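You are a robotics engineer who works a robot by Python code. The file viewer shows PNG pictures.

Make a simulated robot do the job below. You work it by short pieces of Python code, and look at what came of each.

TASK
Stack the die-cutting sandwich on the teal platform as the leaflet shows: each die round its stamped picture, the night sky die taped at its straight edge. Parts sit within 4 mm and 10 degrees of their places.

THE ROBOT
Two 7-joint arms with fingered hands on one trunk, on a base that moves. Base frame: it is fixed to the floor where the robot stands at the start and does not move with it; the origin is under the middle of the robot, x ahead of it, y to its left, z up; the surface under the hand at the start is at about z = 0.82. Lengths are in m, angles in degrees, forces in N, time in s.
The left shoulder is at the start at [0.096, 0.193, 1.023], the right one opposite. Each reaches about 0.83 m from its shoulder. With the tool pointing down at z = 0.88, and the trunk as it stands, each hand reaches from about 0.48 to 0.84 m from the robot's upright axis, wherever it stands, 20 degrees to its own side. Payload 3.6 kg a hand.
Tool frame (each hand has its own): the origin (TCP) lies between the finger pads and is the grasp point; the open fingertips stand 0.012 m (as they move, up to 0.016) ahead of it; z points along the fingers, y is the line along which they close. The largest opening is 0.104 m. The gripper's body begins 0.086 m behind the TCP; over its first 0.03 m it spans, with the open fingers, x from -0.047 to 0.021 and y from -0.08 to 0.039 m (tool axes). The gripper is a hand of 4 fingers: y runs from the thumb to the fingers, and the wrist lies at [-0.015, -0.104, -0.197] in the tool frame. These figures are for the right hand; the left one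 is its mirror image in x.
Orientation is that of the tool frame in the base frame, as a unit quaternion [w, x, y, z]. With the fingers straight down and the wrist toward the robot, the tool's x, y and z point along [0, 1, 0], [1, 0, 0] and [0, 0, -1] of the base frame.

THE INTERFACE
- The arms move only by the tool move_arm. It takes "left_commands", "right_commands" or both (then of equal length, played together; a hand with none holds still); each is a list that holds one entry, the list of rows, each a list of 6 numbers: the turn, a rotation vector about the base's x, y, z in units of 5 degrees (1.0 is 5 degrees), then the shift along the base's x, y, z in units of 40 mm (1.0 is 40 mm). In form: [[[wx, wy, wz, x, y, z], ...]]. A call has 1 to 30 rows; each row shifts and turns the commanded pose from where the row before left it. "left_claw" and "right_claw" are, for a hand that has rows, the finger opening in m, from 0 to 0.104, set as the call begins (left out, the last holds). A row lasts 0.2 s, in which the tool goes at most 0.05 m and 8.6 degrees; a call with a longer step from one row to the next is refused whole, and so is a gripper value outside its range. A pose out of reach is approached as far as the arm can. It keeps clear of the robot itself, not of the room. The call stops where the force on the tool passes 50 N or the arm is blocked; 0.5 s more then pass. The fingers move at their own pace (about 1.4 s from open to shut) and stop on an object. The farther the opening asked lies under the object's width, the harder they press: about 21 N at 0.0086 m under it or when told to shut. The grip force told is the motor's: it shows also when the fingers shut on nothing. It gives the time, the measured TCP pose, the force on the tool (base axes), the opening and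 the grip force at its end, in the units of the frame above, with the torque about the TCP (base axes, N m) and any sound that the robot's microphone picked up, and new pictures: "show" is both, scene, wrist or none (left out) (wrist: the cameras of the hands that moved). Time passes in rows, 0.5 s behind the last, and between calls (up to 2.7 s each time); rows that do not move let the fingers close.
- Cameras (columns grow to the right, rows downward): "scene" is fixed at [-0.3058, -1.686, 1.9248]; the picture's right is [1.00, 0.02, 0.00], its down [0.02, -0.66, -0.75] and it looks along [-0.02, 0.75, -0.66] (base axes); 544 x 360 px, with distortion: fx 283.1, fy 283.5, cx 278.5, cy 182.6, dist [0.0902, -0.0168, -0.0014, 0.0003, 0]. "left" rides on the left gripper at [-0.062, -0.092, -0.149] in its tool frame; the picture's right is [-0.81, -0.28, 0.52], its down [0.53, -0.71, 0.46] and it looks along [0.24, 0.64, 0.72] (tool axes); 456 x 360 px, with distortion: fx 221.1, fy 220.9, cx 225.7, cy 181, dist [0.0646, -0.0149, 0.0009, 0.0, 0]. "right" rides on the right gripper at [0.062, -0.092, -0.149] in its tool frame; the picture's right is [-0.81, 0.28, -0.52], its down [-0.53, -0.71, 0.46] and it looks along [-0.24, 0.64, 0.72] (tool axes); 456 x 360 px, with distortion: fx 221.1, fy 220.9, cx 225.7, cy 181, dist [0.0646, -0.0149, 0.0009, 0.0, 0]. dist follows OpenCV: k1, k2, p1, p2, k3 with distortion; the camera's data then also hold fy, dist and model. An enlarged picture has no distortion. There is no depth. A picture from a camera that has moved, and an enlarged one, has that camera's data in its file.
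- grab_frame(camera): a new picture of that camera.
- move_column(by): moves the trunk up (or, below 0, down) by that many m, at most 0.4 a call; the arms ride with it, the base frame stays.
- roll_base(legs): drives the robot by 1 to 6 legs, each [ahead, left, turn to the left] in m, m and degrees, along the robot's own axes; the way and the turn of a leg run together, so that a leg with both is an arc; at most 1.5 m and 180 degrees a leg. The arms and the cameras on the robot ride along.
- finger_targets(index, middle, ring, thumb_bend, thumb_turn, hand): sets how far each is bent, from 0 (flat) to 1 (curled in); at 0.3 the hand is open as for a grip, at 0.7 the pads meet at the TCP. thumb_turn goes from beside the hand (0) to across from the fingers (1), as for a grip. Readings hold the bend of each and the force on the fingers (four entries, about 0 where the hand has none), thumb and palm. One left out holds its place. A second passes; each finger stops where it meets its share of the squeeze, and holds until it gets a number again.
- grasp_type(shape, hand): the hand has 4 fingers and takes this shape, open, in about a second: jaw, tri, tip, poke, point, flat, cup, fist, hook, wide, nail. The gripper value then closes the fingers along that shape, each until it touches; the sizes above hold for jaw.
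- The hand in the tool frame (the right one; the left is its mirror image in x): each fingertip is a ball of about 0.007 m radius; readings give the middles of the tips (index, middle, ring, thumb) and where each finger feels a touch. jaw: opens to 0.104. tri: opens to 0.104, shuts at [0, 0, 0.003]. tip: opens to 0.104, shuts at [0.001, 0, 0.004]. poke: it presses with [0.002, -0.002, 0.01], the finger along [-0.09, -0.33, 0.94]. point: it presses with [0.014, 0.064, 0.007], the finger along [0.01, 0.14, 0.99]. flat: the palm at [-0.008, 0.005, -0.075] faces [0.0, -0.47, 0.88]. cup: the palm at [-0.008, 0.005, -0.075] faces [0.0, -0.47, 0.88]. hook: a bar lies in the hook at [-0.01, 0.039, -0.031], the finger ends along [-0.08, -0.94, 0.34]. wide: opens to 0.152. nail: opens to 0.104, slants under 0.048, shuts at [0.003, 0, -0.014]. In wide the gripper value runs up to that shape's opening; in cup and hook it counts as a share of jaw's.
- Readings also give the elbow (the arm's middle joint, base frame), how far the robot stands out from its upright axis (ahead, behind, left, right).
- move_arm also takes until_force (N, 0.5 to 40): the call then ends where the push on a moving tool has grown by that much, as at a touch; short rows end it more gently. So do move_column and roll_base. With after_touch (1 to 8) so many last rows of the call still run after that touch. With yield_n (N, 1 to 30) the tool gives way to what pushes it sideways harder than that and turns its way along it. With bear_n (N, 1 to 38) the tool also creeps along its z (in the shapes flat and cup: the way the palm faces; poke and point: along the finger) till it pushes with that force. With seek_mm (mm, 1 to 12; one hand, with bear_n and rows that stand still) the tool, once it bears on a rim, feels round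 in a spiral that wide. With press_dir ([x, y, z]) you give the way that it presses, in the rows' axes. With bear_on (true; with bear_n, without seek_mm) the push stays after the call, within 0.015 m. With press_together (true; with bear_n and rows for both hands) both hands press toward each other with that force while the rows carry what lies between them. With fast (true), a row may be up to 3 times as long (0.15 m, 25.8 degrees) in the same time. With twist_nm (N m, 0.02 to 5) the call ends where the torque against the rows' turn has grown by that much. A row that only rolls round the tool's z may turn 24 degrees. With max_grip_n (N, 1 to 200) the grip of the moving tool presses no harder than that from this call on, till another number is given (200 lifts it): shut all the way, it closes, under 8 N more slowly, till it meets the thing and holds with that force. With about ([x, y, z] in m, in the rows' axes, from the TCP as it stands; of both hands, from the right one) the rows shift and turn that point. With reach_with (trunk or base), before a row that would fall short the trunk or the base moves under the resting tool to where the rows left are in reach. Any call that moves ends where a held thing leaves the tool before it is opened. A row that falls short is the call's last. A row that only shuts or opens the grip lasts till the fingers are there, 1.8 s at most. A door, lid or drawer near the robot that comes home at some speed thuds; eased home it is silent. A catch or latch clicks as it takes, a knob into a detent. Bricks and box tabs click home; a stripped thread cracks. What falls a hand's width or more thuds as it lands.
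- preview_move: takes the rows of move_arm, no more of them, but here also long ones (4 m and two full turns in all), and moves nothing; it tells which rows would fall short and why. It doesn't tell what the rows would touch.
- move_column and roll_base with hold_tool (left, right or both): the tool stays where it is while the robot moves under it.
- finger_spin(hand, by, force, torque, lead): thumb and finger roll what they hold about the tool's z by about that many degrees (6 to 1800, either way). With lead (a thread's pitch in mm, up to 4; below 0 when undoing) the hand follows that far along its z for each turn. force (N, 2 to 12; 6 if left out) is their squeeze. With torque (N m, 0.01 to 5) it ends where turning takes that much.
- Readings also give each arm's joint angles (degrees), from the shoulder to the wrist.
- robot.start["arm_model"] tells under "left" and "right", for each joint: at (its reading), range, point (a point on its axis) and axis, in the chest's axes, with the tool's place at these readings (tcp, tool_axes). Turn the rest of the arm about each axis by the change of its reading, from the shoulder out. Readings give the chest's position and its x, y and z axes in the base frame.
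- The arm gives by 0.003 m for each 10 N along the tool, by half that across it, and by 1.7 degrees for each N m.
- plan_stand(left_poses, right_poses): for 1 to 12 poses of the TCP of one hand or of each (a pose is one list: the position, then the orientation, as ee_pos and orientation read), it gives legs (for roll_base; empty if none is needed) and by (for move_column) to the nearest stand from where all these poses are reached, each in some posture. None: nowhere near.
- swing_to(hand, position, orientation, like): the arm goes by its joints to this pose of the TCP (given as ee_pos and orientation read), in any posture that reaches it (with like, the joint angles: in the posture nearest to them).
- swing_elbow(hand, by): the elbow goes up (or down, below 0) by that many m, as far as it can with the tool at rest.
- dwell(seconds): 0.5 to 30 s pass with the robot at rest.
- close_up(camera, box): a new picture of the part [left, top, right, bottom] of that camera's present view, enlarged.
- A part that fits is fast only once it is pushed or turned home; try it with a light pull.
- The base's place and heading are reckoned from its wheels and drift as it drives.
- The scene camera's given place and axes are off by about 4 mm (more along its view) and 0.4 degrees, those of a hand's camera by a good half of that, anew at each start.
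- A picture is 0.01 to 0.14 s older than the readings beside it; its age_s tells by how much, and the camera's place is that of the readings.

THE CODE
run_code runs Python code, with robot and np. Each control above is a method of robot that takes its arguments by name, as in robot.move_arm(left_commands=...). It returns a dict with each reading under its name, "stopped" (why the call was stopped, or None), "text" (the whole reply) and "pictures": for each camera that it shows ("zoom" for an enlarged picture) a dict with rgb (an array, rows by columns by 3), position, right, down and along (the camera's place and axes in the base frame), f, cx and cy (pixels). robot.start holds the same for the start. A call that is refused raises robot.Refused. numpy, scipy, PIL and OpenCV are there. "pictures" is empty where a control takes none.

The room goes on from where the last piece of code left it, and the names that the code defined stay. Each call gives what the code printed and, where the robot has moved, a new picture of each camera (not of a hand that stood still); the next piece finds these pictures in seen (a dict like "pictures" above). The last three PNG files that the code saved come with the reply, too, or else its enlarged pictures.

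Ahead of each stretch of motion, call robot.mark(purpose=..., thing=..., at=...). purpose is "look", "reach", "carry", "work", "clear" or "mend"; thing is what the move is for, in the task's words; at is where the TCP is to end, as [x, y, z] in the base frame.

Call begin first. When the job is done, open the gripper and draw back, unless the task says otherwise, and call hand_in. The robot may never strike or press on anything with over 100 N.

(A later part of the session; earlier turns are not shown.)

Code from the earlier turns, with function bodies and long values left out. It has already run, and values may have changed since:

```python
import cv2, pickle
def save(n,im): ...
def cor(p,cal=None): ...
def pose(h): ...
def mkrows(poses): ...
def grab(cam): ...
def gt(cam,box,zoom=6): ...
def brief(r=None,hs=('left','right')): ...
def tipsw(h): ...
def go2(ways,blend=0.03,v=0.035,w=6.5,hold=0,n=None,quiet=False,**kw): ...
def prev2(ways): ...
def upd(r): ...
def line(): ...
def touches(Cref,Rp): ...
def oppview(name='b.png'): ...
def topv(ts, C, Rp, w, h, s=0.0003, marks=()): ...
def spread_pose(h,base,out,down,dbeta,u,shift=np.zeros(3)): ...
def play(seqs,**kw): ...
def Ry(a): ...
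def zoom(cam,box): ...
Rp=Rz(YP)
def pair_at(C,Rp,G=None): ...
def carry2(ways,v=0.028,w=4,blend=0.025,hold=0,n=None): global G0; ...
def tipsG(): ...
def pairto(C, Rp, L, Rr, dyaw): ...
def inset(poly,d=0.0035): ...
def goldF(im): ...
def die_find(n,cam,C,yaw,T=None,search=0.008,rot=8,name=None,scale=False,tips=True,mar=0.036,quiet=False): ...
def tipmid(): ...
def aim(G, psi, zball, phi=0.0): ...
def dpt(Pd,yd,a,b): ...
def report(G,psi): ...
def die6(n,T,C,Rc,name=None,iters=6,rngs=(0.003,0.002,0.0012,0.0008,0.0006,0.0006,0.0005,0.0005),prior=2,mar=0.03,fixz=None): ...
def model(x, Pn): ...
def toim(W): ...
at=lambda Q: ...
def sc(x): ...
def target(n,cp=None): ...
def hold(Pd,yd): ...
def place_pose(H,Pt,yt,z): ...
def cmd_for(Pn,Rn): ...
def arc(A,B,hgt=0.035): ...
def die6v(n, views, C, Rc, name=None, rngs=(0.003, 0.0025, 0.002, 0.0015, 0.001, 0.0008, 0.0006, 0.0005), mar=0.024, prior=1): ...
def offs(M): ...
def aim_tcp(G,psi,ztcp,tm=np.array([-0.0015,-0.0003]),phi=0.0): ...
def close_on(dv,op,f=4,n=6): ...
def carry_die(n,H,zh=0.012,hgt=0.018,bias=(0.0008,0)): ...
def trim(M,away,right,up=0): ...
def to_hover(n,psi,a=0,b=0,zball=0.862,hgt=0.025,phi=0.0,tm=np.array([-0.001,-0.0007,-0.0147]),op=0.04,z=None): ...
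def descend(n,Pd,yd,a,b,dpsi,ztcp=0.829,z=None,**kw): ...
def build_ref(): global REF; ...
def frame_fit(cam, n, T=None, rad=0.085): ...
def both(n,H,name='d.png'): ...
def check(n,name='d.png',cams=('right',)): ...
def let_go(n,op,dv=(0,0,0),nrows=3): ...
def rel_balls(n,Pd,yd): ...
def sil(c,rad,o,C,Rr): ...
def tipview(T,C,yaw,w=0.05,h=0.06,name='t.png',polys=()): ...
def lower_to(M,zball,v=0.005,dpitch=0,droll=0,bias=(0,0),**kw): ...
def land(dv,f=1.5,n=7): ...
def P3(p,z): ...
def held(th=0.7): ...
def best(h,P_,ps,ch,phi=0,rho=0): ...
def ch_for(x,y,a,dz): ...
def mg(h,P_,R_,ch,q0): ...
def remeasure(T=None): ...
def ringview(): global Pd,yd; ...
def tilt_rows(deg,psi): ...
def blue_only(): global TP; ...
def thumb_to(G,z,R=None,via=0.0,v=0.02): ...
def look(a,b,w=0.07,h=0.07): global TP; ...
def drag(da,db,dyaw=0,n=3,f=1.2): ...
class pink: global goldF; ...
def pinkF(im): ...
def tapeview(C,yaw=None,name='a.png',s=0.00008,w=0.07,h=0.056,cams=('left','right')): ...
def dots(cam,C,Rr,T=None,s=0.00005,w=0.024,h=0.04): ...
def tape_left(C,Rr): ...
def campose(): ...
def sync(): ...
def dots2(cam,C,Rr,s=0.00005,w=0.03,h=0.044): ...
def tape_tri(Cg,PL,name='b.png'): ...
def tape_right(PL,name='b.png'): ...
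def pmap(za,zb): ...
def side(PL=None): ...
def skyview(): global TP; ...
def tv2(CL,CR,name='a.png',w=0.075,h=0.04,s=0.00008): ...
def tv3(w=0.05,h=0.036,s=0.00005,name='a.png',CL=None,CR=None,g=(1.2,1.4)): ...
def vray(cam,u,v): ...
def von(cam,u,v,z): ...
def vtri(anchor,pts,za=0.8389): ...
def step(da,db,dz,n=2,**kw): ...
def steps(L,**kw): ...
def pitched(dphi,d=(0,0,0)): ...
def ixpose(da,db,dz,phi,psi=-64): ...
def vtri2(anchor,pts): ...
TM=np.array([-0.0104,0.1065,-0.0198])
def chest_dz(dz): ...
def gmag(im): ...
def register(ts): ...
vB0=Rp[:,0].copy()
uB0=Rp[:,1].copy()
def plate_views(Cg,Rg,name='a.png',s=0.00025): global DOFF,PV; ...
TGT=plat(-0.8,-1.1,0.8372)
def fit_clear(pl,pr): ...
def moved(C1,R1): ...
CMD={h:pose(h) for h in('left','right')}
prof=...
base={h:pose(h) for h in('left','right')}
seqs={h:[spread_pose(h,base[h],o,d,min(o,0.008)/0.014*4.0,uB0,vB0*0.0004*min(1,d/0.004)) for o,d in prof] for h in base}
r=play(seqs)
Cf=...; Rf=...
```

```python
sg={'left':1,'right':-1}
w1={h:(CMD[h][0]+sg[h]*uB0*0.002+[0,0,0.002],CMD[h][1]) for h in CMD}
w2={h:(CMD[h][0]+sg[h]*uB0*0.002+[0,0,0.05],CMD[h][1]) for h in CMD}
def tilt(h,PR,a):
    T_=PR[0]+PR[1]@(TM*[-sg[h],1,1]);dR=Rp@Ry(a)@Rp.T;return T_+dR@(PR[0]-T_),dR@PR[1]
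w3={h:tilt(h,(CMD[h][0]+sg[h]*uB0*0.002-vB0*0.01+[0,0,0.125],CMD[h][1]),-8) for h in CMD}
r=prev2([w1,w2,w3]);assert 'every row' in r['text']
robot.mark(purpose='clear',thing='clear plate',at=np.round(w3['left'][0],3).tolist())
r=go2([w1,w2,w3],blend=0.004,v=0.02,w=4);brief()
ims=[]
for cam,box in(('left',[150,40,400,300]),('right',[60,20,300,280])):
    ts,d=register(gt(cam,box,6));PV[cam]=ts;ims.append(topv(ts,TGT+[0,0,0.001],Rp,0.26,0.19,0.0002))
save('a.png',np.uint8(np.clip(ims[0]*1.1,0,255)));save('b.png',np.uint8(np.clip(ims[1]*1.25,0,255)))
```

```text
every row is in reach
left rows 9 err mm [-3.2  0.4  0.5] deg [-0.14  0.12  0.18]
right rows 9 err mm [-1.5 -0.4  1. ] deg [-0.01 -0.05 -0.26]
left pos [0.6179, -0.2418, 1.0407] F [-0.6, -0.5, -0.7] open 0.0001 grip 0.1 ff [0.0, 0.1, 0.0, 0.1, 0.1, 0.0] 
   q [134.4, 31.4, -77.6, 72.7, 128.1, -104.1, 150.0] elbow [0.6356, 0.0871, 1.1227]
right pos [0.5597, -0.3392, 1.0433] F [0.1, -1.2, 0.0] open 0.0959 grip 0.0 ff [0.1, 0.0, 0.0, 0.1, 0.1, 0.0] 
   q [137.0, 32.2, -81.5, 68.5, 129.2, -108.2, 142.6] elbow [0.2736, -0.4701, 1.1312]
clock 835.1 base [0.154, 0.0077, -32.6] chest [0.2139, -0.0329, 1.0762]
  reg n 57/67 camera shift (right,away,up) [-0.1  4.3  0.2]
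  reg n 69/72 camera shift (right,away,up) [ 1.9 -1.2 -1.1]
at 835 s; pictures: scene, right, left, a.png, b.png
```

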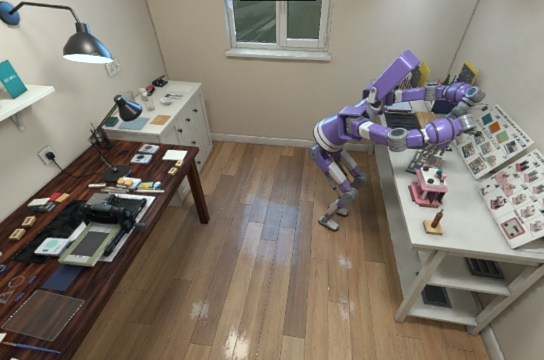

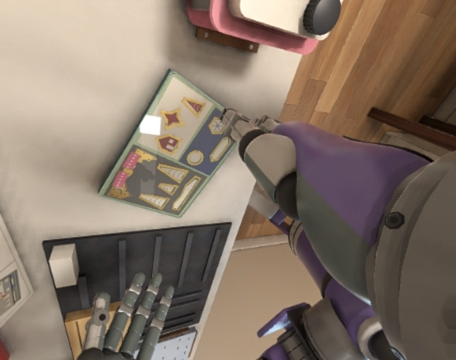

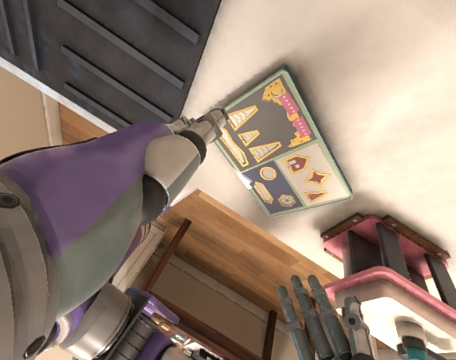

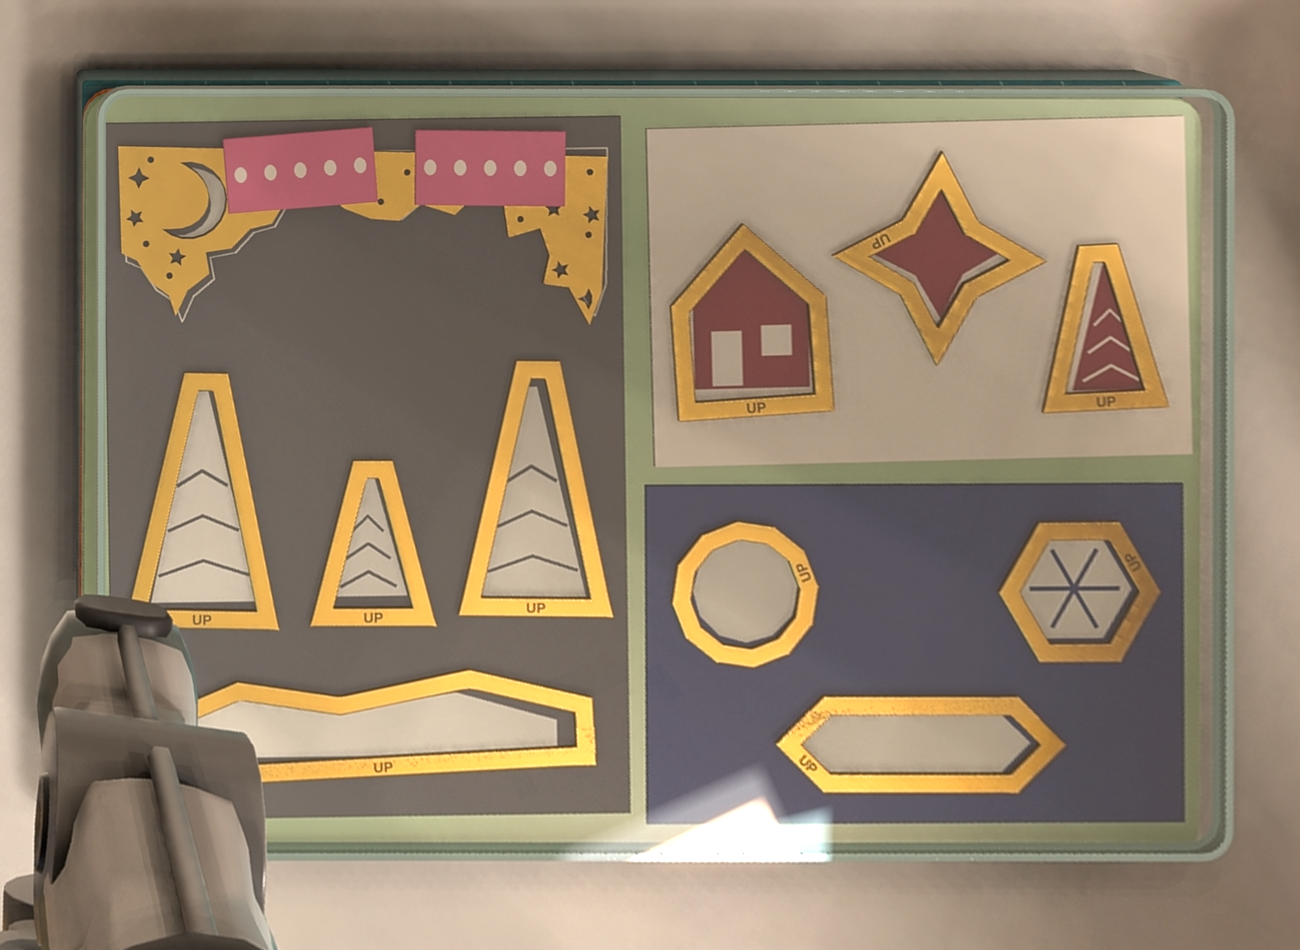

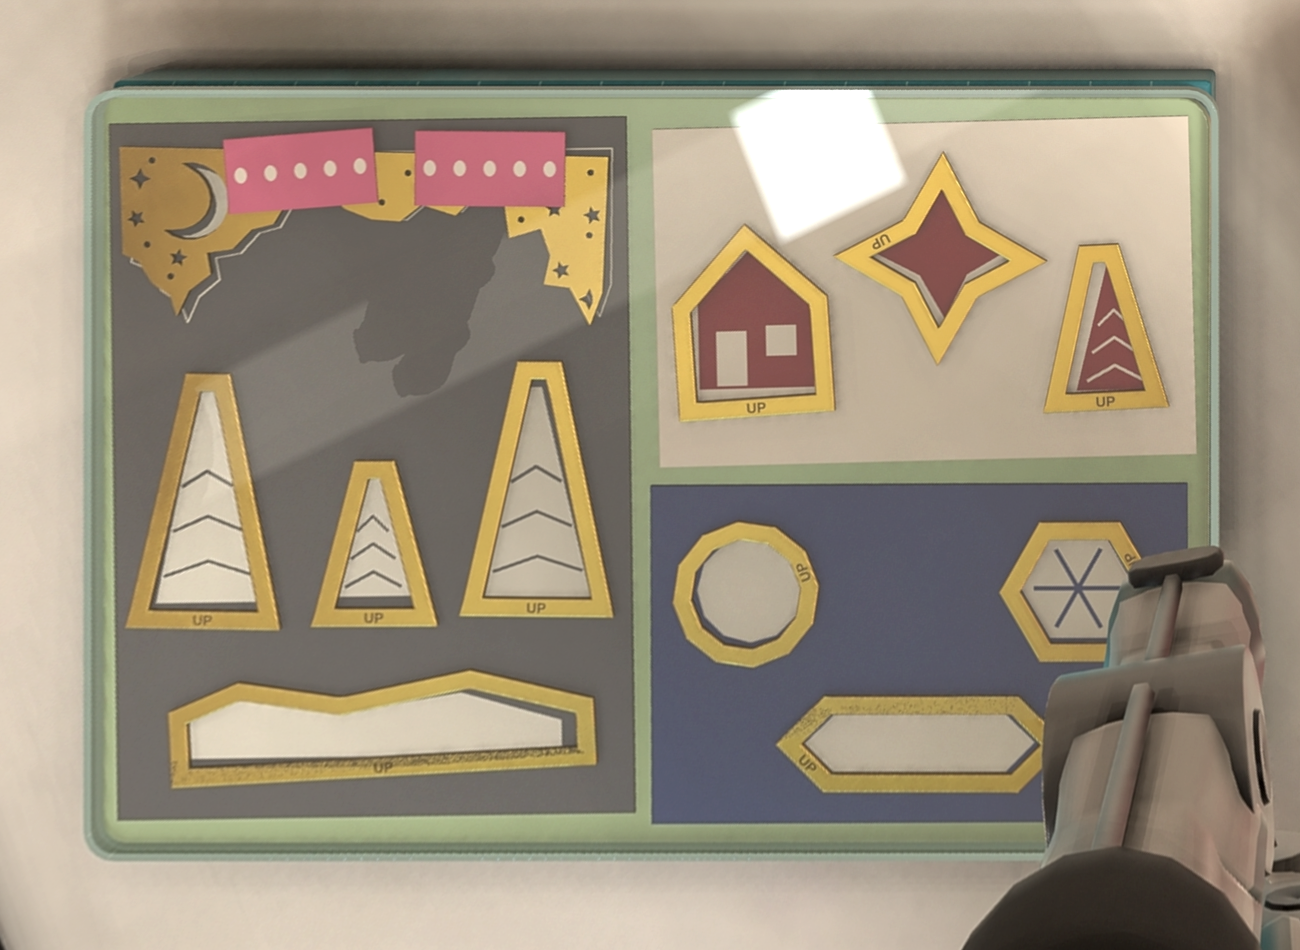

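```python
def cv_(cam,a,b,w=0.024,s=0.00005):
    C=TGT+Rp@[b/1000,-a/1000,0];im=topv(PV[cam],C,Rp,w,w,s);im=np.uint8(np.clip(255*(im/255.)**0.8*1.1,0,255))
    for k in range(0,25,2):
        p=int(k/1000/s);cv2.line(im,(p,0),(p,8),(255,0,0),1);cv2.line(im,(0,p),(8,p),(255,0,0),1)
    return im
save('a.png',np.vstack([np.hstack([cv_('left',-106,71),cv_('left',108,71),cv_('left',108,-69)]),np.hstack([cv_('right',-106,71),cv_('right',108,71),cv_('right',-106,-69)])]))
for c in PV:
    if c!='g':
        q=(np.array(cor(PV[c][0])['position'])-TGT)@Rp*1000;print(c,np.round([-q[1],q[0],q[2]],1))
```

```text
left [-147.9  143.5  314.8]
right [136.9 149.7 323. ]
at 835 s; pictures: a.png
```

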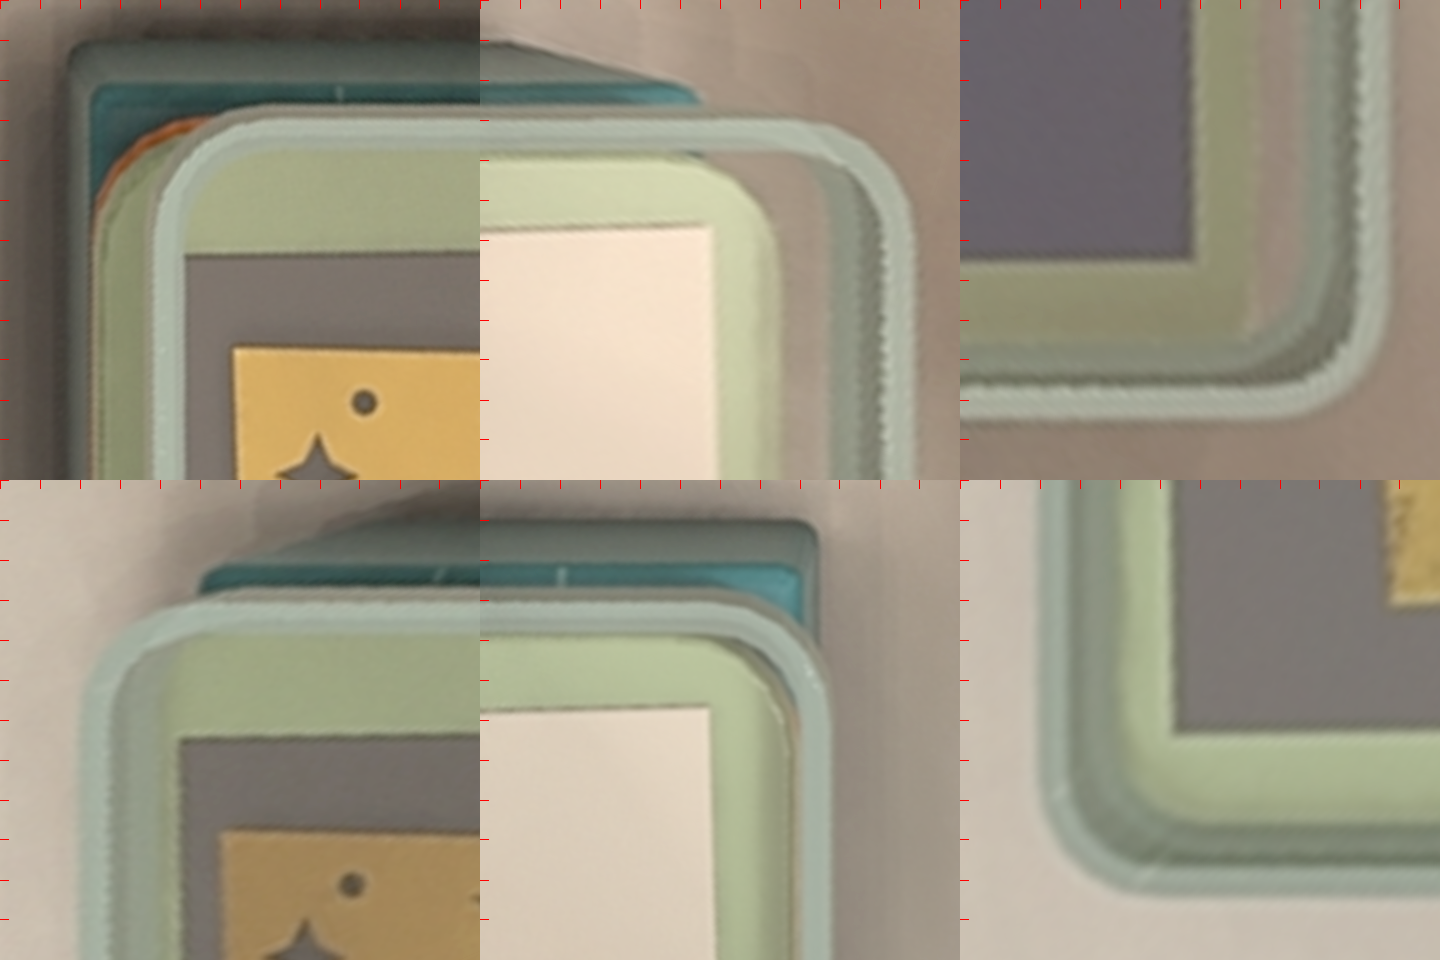

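```python
robot.mark(purpose='clear',thing='clear plate',at=np.round(pose('left')[0],3).tolist())
for h in('left','right'):
    r=upd(robot.grasp_type(shape='jaw',hand=h))
    if r['stopped']: print(r['stopped'])
brief();print({h:np.round(tipsw(h)[:,2].min(),3) for h in('left','right')})
z=zoom('scene',[370,100,500,230]);save('a.png',cv2.resize(z['rgb'],None,fx=2,fy=2,interpolation=cv2.INTER_CUBIC))
ts=gt('right',[60,20,300,280],5);save('b.png',np.uint8(np.clip(topv(ts,TGT,Rp,0.28,0.2,0.00025)*1.25,0,255)))
```

```text
left pos [0.6176, -0.2417, 1.0409] F [-0.4, 0.5, 0.5] open 0.0971 grip 0.0 ff [0.1, 0.1, 0.0, 0.1, 0.1, 0.0] 
   q [134.5, 31.5, -77.6, 72.8, 128.2, -104.1, 150.0] elbow [0.6356, 0.0871, 1.1227]
right pos [0.5599, -0.3391, 1.043] F [-0.3, -0.9, -1.0] open 0.098 grip 0.1 ff [0.0, 0.0, 0.0, 0.0, 0.0, 0.0] 
   q [137.0, 32.2, -81.5, 68.5, 129.2, -108.2, 142.5] elbow [0.2736, -0.4701, 1.1312]
clock 836.9 base [0.154, 0.0077, -32.6] chest [0.214, -0.033, 1.0762]
{'left': np.float64(0.991), 'right': np.float64(0.992)}
at 839 s; pictures: scene, right, left, a.png, b.png
```

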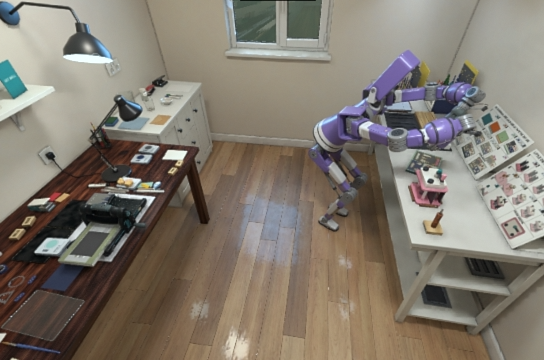

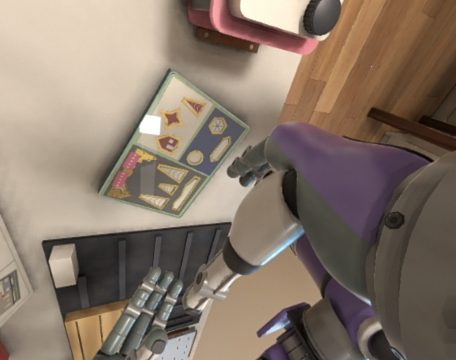

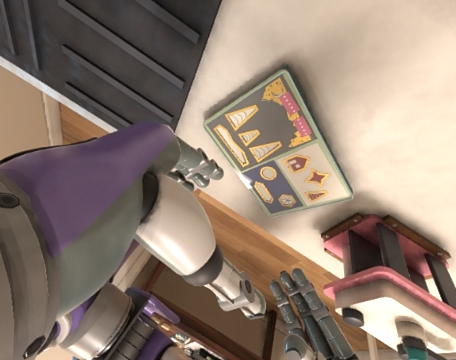

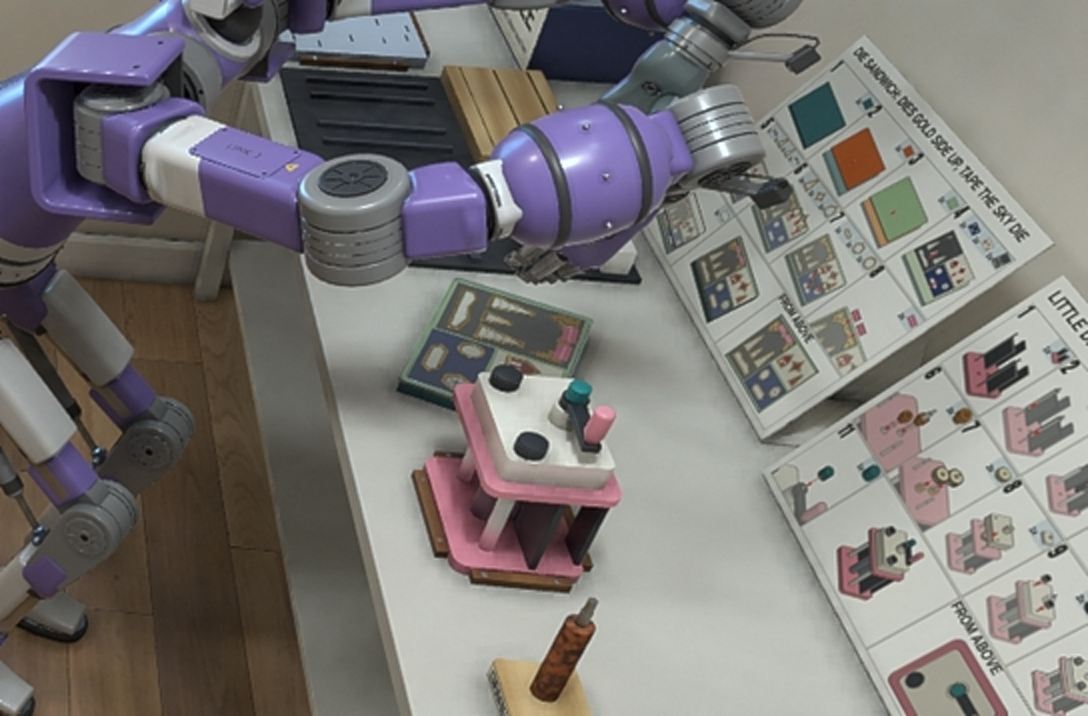

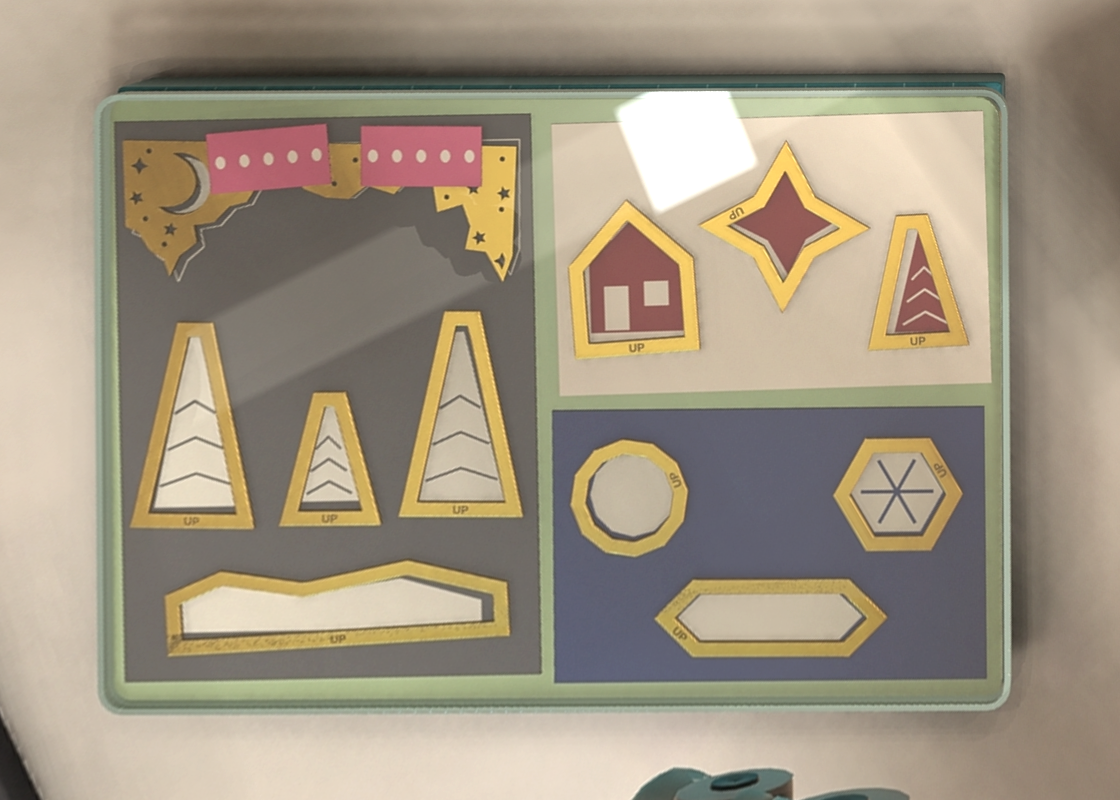

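Request:
hand_in()

```text
Handed in.
```

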